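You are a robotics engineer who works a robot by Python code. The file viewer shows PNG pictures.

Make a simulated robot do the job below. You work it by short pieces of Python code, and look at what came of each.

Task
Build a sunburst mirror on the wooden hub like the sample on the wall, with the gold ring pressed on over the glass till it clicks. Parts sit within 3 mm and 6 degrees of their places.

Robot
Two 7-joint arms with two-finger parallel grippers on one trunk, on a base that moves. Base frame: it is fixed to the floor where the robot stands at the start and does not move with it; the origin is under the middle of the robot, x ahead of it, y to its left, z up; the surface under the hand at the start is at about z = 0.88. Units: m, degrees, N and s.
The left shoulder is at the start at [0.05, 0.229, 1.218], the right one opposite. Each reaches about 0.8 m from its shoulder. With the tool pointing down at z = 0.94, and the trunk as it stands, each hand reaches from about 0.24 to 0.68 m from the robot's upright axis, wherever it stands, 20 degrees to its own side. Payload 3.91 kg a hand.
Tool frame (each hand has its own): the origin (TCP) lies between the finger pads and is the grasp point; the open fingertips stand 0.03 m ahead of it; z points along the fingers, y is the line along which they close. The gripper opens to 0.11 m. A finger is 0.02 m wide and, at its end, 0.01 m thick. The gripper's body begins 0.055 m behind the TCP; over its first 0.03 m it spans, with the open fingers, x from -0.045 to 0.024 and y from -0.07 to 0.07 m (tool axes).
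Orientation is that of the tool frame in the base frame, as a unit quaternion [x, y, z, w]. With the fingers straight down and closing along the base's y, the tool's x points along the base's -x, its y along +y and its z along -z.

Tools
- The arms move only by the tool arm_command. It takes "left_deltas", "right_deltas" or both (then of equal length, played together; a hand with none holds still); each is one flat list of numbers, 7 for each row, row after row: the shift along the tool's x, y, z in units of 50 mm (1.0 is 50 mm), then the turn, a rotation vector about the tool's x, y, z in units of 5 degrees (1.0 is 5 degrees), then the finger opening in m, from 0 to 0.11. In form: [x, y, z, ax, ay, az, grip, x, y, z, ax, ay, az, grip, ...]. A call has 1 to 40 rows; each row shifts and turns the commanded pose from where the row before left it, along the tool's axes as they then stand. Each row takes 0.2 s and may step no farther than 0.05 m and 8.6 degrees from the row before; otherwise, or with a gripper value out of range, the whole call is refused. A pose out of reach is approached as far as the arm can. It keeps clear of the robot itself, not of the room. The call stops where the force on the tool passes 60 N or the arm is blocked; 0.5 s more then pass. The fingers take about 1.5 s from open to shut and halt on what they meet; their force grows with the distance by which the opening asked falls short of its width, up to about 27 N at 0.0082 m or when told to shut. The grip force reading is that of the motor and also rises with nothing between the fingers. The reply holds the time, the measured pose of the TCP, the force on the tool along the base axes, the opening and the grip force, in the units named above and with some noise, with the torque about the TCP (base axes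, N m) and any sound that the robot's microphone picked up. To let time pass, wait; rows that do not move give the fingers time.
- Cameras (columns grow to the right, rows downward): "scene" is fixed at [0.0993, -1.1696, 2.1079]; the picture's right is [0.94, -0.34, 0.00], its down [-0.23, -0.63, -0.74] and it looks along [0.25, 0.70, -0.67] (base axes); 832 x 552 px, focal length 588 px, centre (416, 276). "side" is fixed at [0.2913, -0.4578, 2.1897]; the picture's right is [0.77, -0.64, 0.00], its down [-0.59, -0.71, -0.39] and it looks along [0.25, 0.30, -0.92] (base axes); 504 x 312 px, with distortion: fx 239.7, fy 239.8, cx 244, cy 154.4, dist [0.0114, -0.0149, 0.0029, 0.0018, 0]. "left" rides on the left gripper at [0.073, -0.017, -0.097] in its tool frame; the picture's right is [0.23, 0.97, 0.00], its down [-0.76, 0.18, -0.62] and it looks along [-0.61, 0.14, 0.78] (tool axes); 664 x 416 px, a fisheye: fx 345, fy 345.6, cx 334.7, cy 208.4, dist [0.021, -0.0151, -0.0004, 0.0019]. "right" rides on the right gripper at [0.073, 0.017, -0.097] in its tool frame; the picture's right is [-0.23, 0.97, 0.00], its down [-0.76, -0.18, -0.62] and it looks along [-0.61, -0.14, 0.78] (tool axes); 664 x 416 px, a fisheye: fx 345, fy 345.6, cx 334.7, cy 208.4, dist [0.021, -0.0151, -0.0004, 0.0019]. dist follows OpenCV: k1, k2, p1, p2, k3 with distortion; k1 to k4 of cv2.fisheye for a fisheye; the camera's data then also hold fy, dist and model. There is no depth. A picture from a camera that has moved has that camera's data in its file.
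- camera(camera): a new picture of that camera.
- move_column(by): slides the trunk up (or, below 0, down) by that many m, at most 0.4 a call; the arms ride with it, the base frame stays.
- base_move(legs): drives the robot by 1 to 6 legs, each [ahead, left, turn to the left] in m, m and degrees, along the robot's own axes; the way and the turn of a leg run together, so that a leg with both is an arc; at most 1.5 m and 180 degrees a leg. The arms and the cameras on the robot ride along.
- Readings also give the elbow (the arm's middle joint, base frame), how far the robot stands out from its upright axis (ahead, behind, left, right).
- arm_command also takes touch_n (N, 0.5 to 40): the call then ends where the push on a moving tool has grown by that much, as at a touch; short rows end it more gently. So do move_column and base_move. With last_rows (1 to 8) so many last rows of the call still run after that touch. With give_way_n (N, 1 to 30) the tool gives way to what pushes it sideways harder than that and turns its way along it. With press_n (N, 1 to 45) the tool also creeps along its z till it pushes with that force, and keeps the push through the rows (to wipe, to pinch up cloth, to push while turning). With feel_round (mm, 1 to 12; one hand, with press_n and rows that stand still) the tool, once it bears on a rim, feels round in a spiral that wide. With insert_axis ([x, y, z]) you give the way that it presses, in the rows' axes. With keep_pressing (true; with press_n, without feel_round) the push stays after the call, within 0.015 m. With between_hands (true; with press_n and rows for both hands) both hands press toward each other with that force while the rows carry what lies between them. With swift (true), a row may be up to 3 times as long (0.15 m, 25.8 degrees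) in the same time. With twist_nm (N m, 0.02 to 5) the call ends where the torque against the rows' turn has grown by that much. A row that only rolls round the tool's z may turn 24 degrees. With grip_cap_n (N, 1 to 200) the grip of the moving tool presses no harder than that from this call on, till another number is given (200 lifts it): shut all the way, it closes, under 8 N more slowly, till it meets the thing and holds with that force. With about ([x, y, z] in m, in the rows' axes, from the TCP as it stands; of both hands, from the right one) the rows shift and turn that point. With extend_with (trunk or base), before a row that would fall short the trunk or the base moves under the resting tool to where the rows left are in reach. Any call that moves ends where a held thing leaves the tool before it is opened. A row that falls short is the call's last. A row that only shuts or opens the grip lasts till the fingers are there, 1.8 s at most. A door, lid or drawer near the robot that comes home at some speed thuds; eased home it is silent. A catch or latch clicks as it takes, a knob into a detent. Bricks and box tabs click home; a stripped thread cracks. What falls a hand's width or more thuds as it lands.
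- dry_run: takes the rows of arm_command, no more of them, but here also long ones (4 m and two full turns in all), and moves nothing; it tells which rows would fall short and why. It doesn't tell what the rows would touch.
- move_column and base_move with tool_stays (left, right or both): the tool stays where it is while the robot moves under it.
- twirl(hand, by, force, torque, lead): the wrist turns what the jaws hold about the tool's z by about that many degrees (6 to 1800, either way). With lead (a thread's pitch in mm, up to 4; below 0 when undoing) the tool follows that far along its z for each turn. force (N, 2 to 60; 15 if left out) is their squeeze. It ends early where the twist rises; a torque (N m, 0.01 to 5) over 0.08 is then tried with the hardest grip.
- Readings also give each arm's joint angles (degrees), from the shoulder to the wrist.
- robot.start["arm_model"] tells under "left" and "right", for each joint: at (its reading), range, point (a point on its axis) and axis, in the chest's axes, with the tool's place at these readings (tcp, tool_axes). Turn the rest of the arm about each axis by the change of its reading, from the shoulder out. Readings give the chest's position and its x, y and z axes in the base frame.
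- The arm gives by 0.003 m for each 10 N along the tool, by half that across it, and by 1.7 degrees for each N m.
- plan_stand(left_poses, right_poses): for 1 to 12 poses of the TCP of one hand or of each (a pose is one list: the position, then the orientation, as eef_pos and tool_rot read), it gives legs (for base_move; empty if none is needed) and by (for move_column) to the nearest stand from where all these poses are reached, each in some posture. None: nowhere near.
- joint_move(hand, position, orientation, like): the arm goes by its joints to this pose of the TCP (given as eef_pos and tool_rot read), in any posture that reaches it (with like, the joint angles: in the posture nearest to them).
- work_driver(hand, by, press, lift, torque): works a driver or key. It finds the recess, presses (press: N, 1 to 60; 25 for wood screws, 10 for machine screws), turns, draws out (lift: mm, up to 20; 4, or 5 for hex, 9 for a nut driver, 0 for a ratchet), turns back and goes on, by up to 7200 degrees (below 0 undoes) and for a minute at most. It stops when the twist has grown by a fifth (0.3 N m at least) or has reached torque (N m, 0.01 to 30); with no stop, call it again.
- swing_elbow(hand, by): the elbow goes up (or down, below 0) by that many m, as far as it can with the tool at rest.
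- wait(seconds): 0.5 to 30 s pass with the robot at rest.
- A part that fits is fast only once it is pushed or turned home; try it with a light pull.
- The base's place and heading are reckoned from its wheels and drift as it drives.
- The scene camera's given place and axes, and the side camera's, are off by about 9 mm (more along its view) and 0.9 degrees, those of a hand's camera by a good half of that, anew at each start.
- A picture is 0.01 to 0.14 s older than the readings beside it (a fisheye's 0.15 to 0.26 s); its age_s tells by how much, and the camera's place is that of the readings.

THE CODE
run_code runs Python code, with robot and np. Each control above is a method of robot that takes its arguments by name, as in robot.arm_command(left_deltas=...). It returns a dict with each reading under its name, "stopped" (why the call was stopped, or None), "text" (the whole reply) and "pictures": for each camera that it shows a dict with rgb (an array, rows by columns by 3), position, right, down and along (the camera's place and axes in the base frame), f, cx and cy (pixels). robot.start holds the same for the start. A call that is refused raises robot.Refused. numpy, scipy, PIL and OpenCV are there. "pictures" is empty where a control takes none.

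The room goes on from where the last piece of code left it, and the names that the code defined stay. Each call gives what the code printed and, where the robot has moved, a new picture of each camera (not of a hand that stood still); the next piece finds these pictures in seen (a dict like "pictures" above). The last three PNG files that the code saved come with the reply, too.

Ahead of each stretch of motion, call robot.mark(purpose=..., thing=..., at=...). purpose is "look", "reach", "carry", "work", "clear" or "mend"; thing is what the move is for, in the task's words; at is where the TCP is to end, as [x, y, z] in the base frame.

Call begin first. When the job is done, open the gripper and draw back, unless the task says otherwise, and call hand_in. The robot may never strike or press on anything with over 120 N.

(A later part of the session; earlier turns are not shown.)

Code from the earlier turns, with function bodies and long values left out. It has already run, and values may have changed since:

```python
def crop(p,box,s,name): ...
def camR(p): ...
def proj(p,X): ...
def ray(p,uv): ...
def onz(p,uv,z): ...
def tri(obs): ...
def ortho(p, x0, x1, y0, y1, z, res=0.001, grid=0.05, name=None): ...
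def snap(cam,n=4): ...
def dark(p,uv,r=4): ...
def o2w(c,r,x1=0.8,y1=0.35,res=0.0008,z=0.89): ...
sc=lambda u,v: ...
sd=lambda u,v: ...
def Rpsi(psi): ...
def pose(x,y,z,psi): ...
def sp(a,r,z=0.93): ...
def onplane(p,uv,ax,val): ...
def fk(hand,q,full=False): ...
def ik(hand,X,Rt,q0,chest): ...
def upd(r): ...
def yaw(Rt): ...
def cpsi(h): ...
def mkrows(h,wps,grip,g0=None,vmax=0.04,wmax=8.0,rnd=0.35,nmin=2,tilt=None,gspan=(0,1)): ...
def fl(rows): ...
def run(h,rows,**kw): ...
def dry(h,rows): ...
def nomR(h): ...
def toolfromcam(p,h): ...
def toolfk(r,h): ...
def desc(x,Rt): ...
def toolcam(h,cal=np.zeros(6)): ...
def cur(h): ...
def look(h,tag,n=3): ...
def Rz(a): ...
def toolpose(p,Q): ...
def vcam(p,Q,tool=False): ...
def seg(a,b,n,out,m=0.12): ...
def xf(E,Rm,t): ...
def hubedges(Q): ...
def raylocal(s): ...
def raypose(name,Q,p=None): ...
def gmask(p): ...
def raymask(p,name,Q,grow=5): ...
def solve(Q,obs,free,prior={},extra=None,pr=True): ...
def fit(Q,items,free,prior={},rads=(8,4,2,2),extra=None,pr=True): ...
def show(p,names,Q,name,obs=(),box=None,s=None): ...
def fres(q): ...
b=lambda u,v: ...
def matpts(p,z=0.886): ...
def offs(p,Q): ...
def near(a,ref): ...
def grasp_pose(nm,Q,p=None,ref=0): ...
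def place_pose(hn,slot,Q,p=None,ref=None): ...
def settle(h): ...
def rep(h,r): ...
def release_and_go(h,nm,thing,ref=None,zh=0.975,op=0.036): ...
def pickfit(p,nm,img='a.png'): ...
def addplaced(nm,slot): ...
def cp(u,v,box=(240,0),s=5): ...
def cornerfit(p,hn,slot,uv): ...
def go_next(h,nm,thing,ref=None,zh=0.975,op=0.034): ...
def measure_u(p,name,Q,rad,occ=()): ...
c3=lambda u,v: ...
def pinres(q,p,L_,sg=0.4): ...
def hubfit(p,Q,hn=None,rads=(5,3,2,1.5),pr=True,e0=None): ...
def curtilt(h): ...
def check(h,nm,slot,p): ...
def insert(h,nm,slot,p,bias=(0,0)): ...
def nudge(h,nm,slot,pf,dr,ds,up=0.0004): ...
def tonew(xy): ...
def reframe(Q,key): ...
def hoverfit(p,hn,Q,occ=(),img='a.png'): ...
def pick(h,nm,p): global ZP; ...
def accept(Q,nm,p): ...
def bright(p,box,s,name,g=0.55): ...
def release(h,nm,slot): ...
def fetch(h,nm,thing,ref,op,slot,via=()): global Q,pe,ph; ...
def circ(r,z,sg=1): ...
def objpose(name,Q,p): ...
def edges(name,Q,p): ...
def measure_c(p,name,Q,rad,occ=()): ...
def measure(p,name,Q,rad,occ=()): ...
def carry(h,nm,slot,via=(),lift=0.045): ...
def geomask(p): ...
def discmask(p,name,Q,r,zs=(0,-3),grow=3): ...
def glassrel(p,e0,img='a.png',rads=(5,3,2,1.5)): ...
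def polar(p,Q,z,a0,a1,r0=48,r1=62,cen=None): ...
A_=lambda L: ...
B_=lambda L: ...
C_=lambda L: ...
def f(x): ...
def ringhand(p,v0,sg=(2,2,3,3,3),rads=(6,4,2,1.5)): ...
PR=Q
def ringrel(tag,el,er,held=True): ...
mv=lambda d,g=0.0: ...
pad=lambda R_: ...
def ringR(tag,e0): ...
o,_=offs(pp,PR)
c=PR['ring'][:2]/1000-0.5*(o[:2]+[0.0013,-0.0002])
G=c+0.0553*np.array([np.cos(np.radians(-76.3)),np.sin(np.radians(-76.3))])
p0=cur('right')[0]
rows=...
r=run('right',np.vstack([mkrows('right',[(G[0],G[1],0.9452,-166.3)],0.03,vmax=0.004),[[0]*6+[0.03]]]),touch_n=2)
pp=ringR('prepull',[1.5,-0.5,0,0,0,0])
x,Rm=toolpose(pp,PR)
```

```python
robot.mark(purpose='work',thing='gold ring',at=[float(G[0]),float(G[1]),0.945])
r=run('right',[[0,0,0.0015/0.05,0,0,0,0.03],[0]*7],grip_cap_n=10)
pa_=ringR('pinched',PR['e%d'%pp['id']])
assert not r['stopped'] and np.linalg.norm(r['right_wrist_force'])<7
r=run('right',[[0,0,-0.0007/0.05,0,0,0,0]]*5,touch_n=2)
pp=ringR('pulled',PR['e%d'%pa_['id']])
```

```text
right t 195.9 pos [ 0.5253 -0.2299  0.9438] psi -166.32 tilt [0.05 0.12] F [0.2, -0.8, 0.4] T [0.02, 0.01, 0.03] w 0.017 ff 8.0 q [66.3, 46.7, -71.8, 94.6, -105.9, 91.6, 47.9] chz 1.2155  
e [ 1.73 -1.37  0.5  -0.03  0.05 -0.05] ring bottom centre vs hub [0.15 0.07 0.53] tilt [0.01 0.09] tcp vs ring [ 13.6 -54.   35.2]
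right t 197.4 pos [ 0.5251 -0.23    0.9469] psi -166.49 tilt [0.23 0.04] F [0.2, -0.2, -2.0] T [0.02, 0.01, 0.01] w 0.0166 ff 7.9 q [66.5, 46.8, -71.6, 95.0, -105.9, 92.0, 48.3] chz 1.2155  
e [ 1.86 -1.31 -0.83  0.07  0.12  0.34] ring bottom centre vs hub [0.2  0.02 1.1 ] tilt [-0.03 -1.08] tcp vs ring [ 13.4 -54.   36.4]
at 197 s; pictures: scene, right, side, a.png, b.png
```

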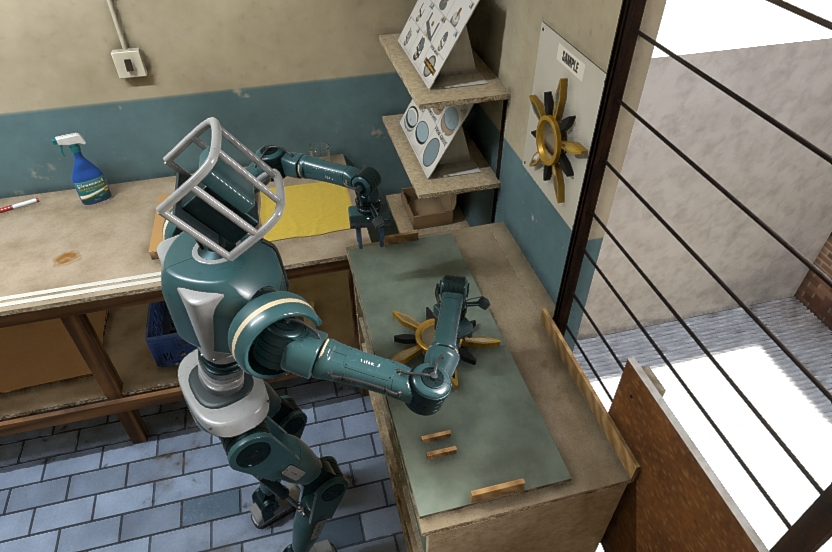

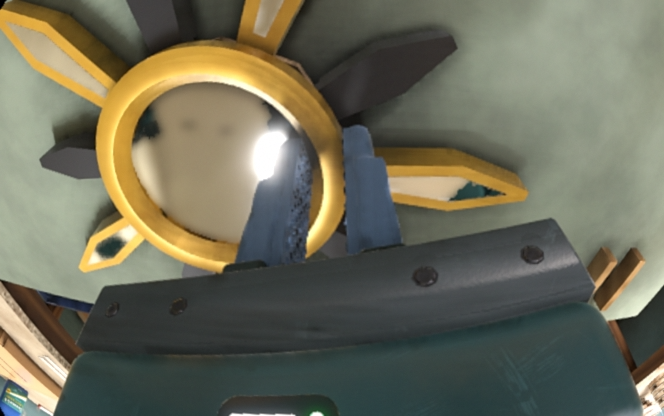

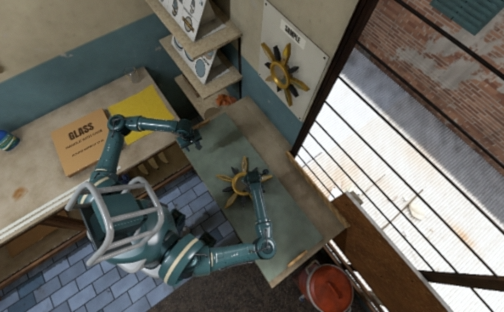

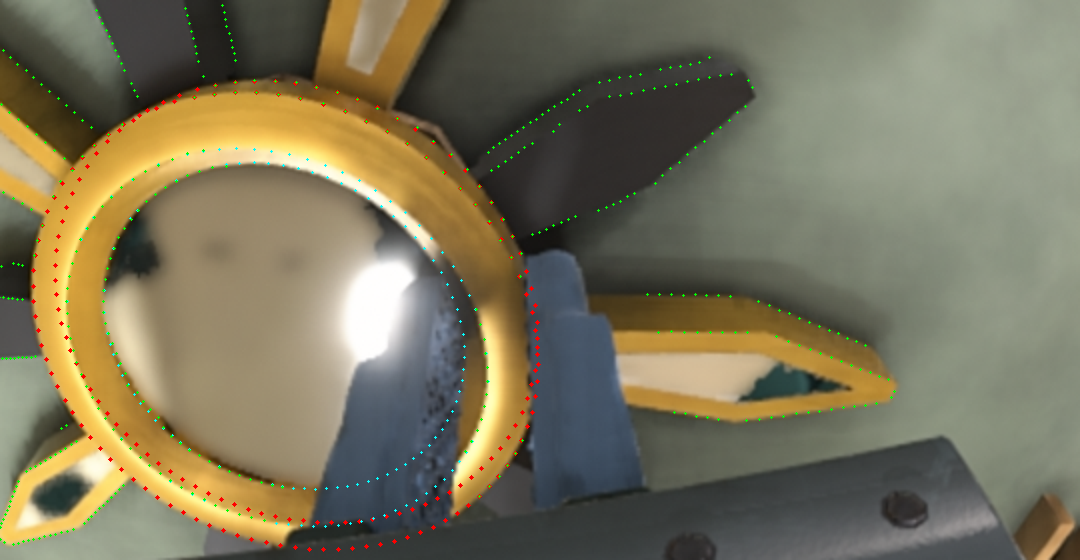

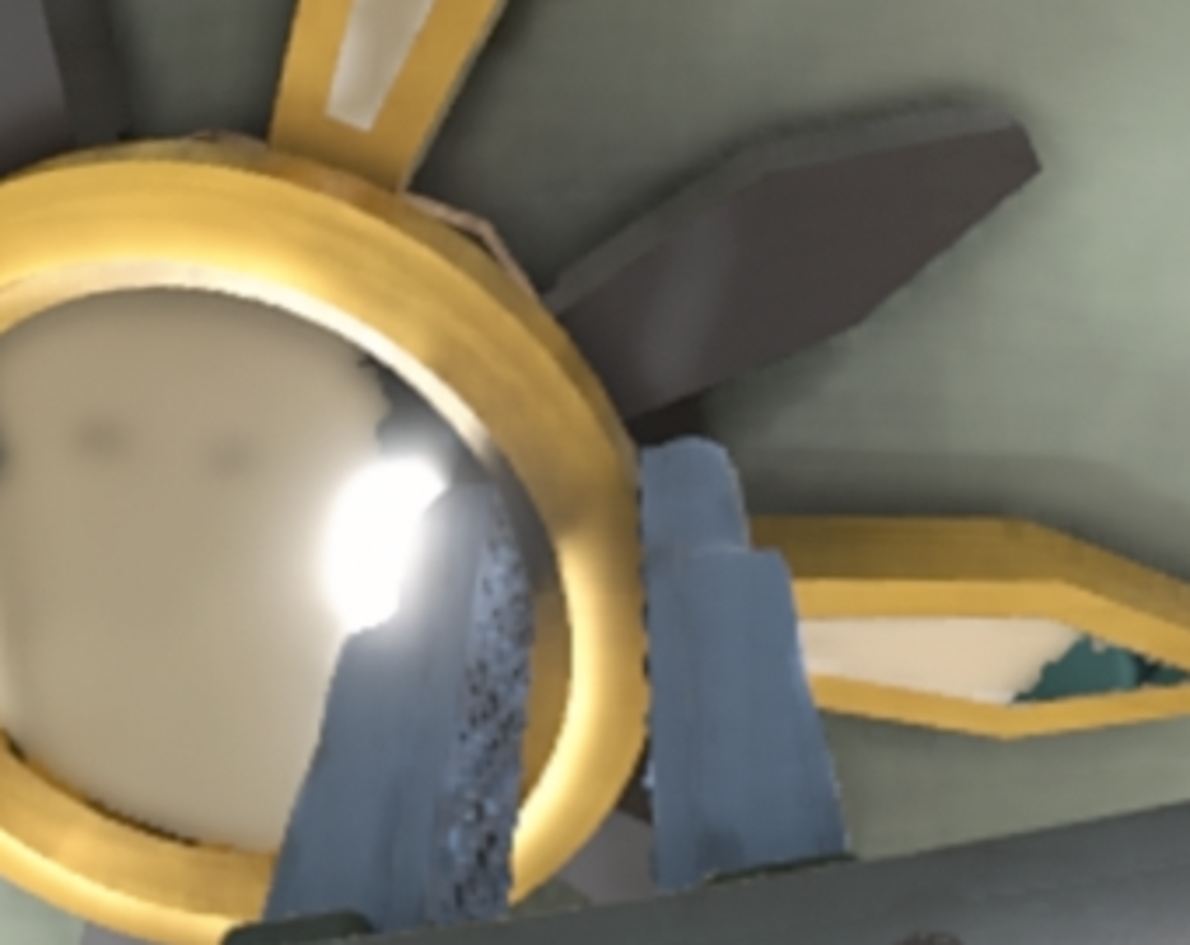

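```python
p0,R0=cur('right'); ps=cpsi('right'); print(p0,ps)
robot.mark(purpose='work',thing='gold ring',at=[float(p0[0]),float(p0[1]),float(p0[2]-0.0034)])
r=run('right',[[0,0,0.00068/0.05,0,0,0,0]]*5)
print(r['text'][:900])
print(cur('right')[0])
```

```text
[ 0.5251 -0.23    0.9469] -166.4855958399523
right t 198.5 pos [ 0.525  -0.2297  0.9445] psi -166.25 tilt [0.08 0.14] F [0.3, 0.3, 0.4] T [0.11, 0.0, 0.04] w 0.0165 ff 7.8 q [66.3, 46.7, -71.7, 94.7, -105.9, 91.7, 47.9] chz 1.2155  
time_s: 198.5
left_eef_pos: [0.4098, 0.1196, 1.0585]
left_tool_rot: [-0.644, 0.765, 0.0, 0.001]
left_wrist_force: [-0.9, 0.8, -0.5]
left_torque: [0.03, -0.04, 0.02]
left_gripper_width: 0.0499
left_finger_force: 0.1
left_joint angles: [93.1, 33.6, -88.2, 96.5, -87.2, 93.2, -53.4]
left_elbow: [0.1893, 0.3235, 1.2305]
right_eef_pos: [0.526, -0.2323, 0.9461]
right_tool_rot: [0.993, 0.119, 0.0, -0.001]
right_wrist_force: [0.3, 0.3, 0.4]
right_torque: [0.11, 0.0, 0.04]
right_gripper_width: 0.0165
right_finger_force: 7.8
right_joint angles: [66.3, 46.7, -71.7, 94.7, -105.9, 91.7, 47.9]
right_elbow: [0.3672, -0.4869, 1.1322]
right joints allow a turn about the tool's z of: [130.0, -220.0]
trunk travel left (down, up): [-0.437, 0.066]
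robot x, y, heading: [-0.0091, -0.1386, 16.6]
stands out: [0.585, 0.295, 0.445, 0.512]
chest position: [-0.0091, -0.1355, 1.2155]
chest axes: [[0.9588, 0.2839, 0.00
[ 0.525  -0.2297  0.9445]
at 199 s; pictures: scene, side
```

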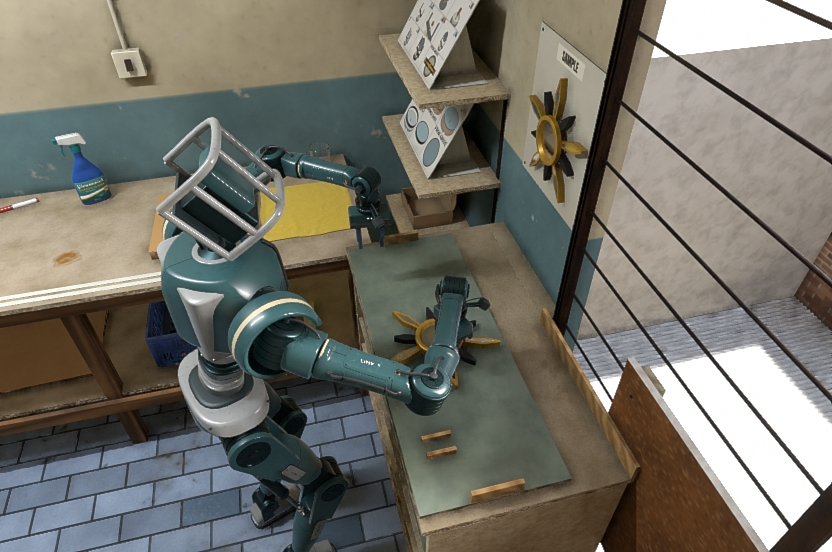

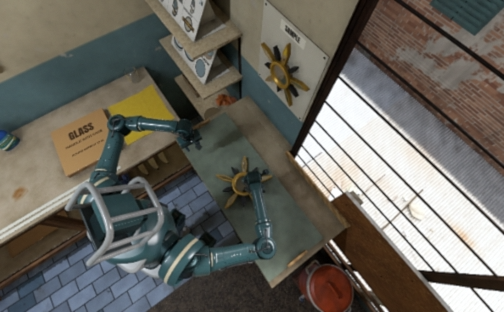

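```python
p0,R0=cur('right'); ps=cpsi('right')
robot.mark(purpose='clear',thing='gold ring',at=[0.47,-0.42,1.07])
r=run('right',[[0,0,0.0003/0.05,0,0,0,0.022],[0,0,0,0,0,0,0.028],[0,0,0,0,0,0,0.033]])
print(r.get('heard'))
pp=ringR('fin1',PR['e%d'%pp['id']])
```

```text
right t 199.9 pos [ 0.5255 -0.2306  0.9428] psi -166.35 tilt [0.06 0.14] F [-0.01, -0.34, -0.12] T [-0.02, -0.01, -0.02] w 0.0336 ff 0.0 q [66.1, 46.8, -71.7, 94.6, -106.0, 91.5, 47.8] chz 1.2155  
None
e [ 1.51 -0.74  0.68 -0.03  0.04  0.09] ring bottom centre vs hub [0.13 0.14 0.45] tilt [-0.02  0.12] tcp vs ring [ 13.5 -54.2  34.5]
at 200 s; pictures: scene, right, side, a.png, b.png
```

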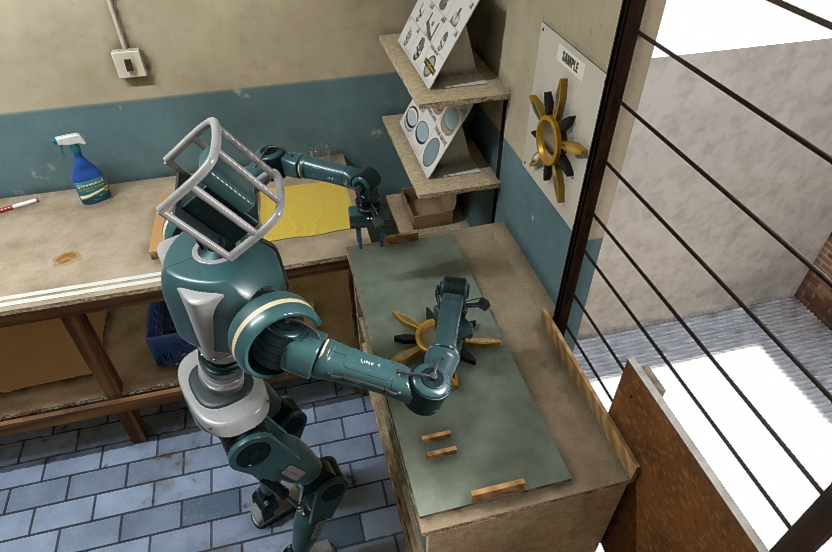

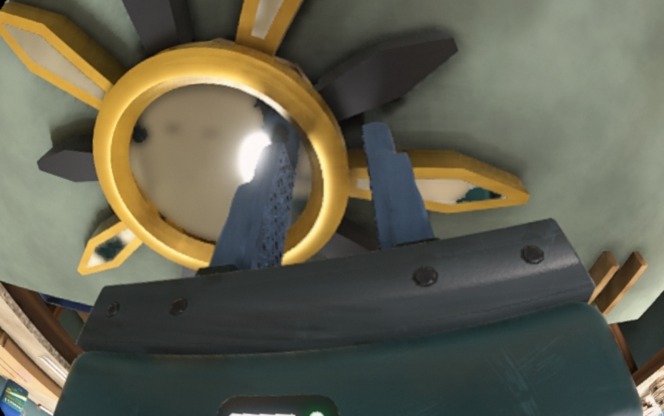

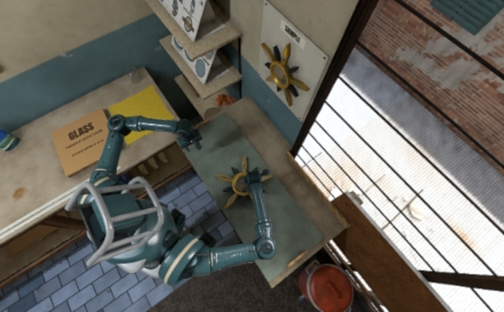

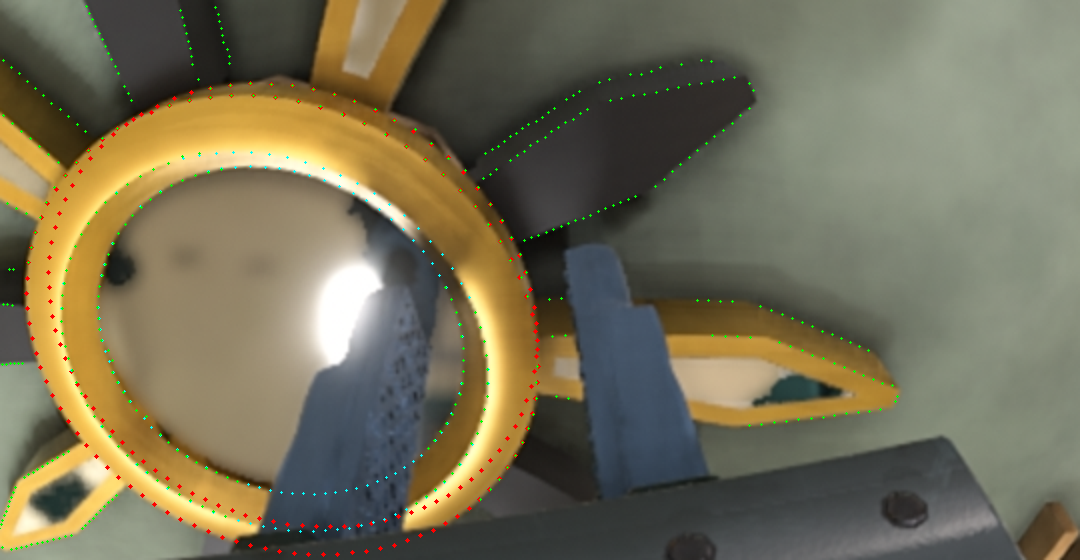

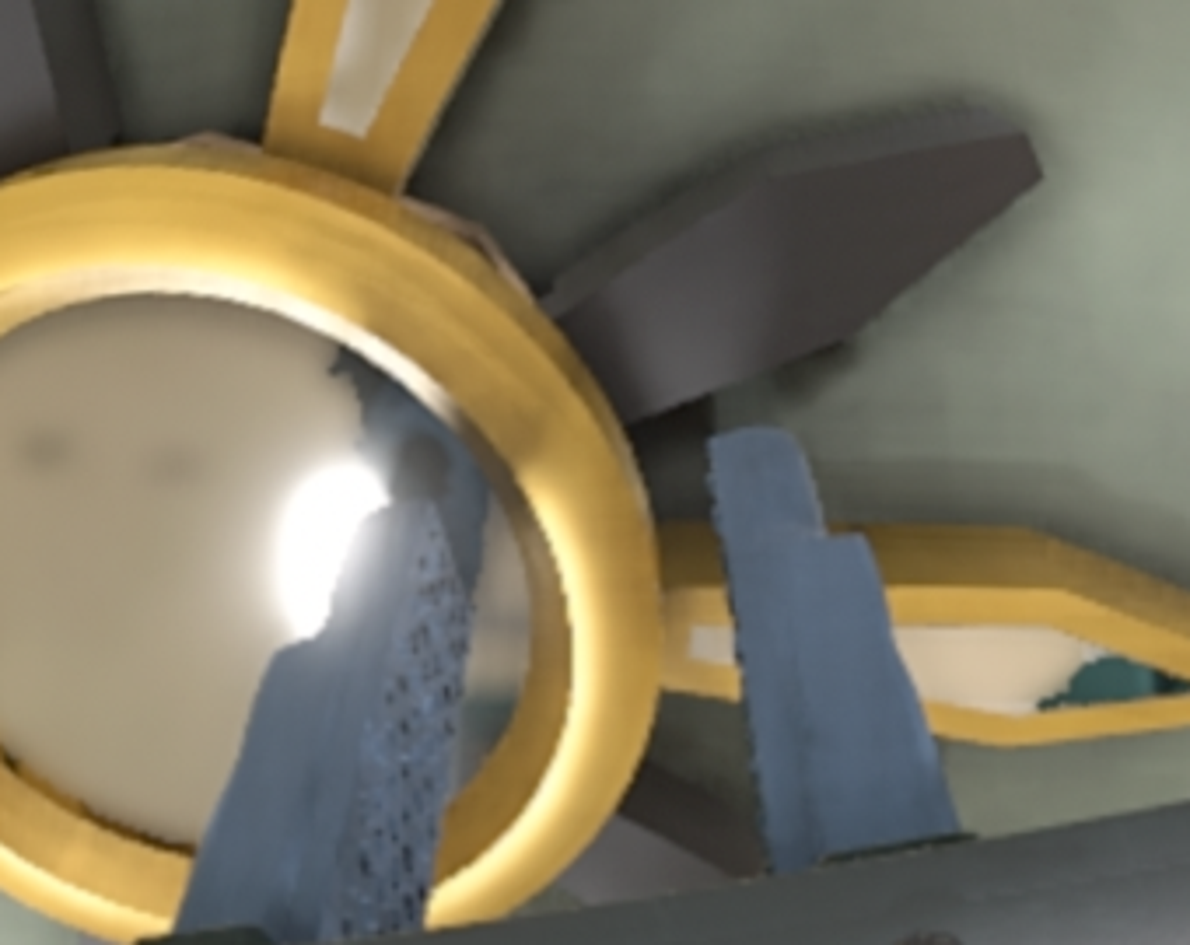

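```python
p0,R0=cur('right'); ps=cpsi('right')
rows=mkrows('right',[(p0[0],p0[1],0.985,ps),(0.47,-0.42,1.07,ps)],0.08,g0=0.033,gspan=(0.3,0.85))
print(np.round(np.array(rows),3))
print(dry('right',rows))
```

```text
[[-0.001  0.002 -0.314 -0.002 -0.001  0.     0.033]
 [-0.102  0.177 -0.577 -0.004 -0.003  0.     0.033]
 [-0.343  0.594 -0.34  -0.004 -0.003  0.     0.038]
 [-0.363  0.629 -0.314 -0.004 -0.003  0.     0.051]
 [-0.363  0.629 -0.314 -0.004 -0.003  0.     0.064]
 [-0.363  0.629 -0.314 -0.004 -0.003  0.     0.077]
 [-0.308  0.535 -0.266 -0.003 -0.002  0.     0.08 ]
 [-0.127  0.22  -0.11  -0.001 -0.001  0.     0.08 ]]
dry 8 every row is in reach
{'stopped': None, 'text': 'every row is in reach', 'every row is in reach': '', 'pictures': {}}
at 200 s; pictures: scene, side
```

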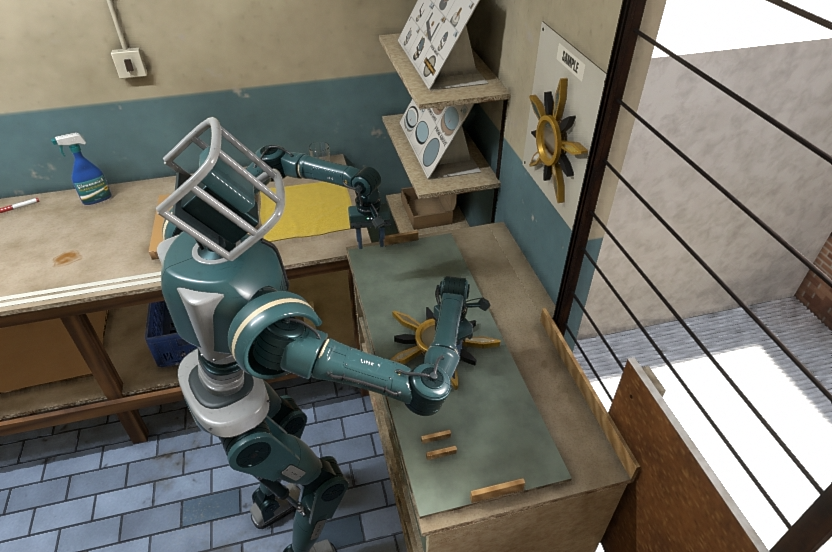

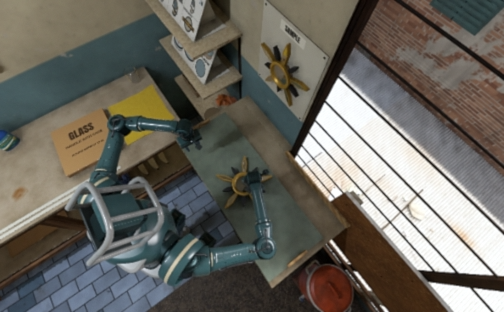

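```python
rows=mkrows('right',[(p0[0],p0[1],0.995,ps),(0.47,-0.42,1.07,ps)],0.08,g0=0.033,gspan=(0.3,0.85))
robot.mark(purpose='clear',thing='gold ring',at=[0.47,-0.42,1.07])
r=run('right',rows)
print(r.get('heard'), r['stopped'])
from PIL import Image
ims=[robot.camera(camera='scene')['pictures']['scene']['rgb'].astype(float) for i in range(6)]
im=Image.fromarray(np.mean(ims,0).astype(np.uint8))
a=im.crop((370,280,520,410)).resize((900,780),Image.LANCZOS); a.save('a.png')
b=im.crop((500,60,620,220)).resize((720,960),Image.LANCZOS); b.save('b.png')
ims=[robot.camera(camera='side')['pictures']['side']['rgb'].astype(float) for i in range(6)]
im=Image.fromarray(np.mean(ims,0).astype(np.uint8))
im.crop((190,20,340,230)).resize((750,1050),Image.LANCZOS).save('c.png')
```

```text
right t 202.1 pos [ 0.4683 -0.4195  1.0706] psi -166.36 tilt [0.09 0.05] F [0.7, -0.2, -0.2] T [0.01, -0.01, -0.02] w 0.0798 ff 0.1 q [70.3, 82.2, -60.1, 111.8, -88.6, 100.5, 31.9] chz 1.2155  
None None
at 202 s; pictures: scene, right, side, a.png, b.png, c.png
```

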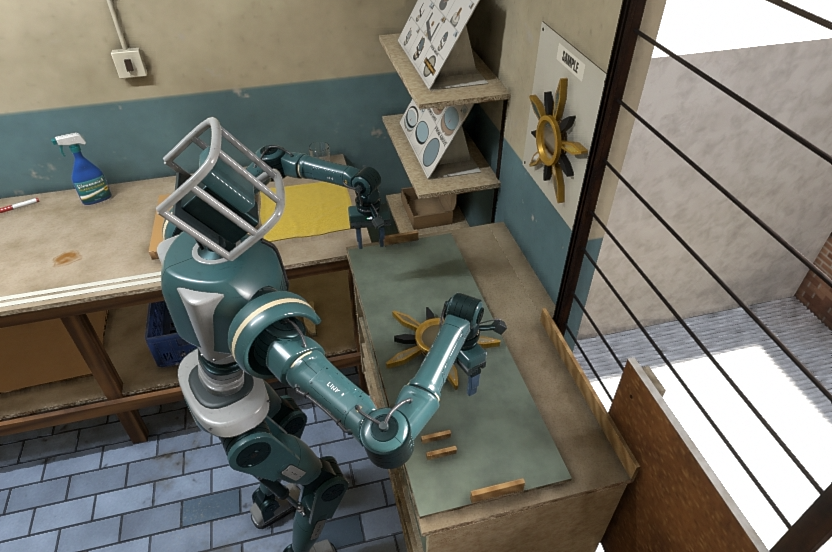

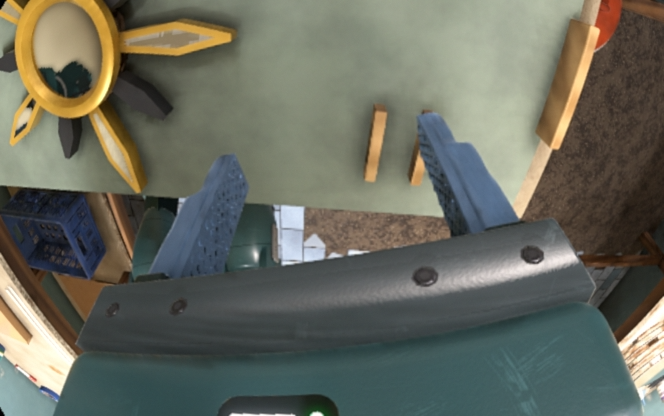

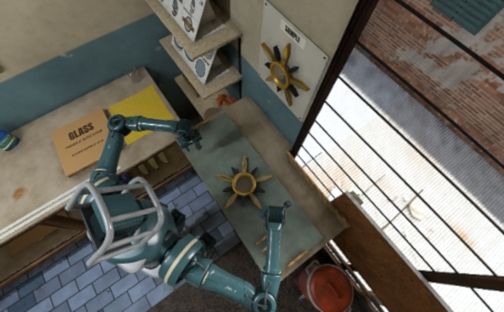

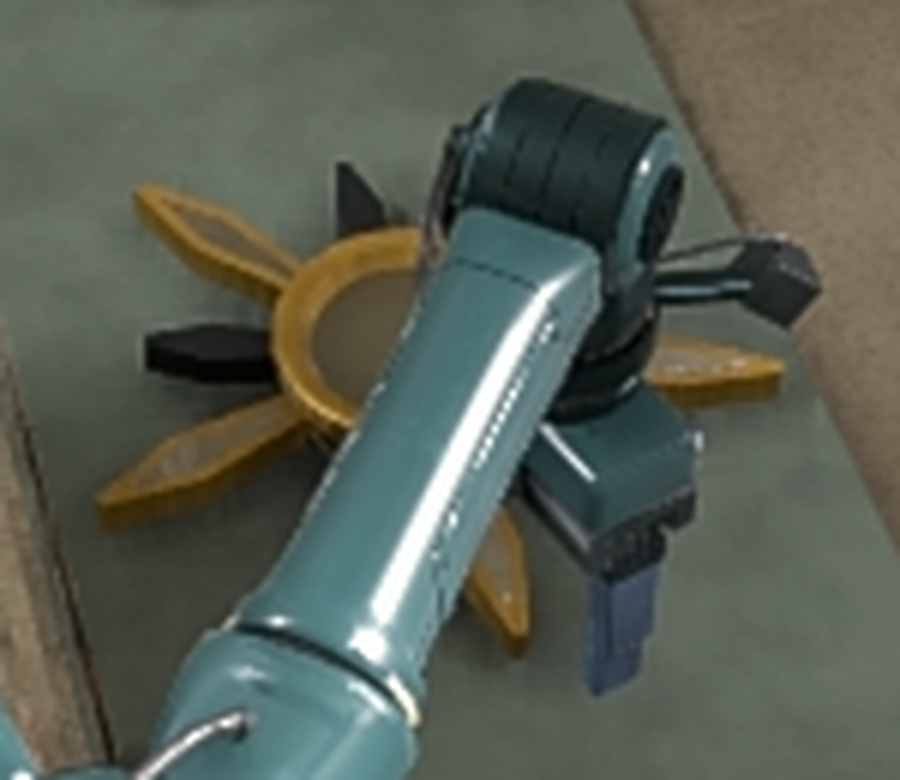

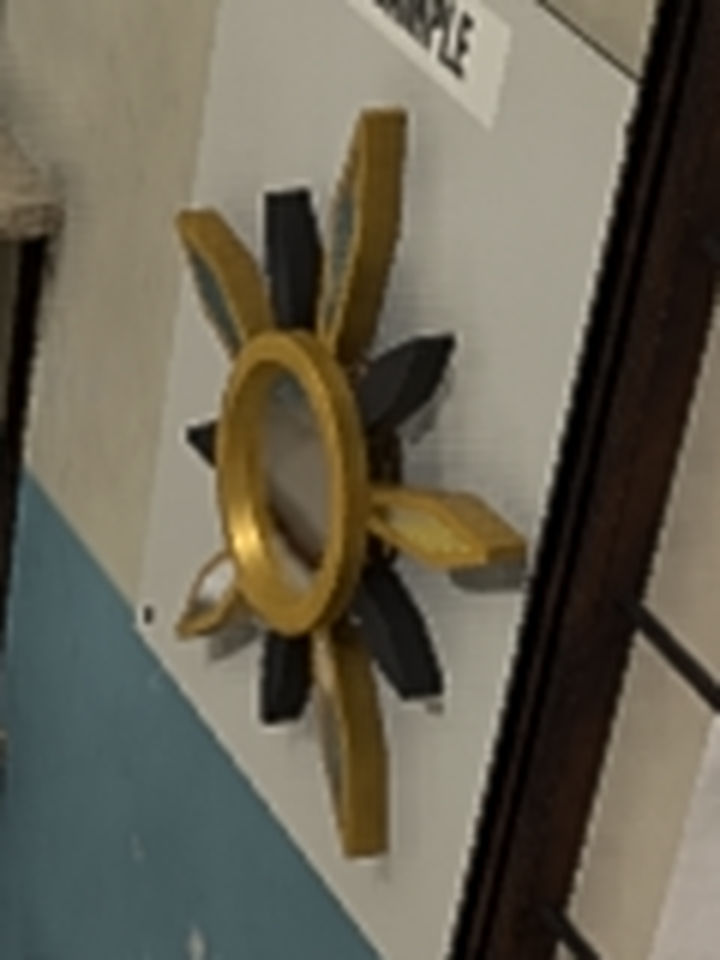

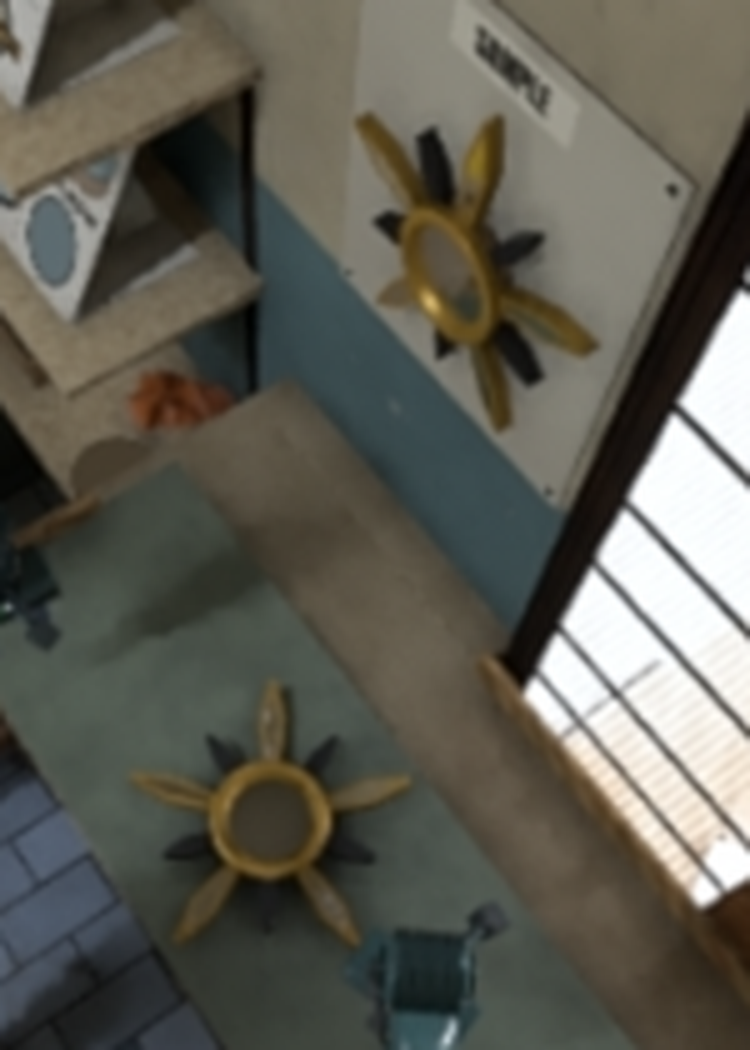

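Request:
hand_in()

```text
Handed in.
```

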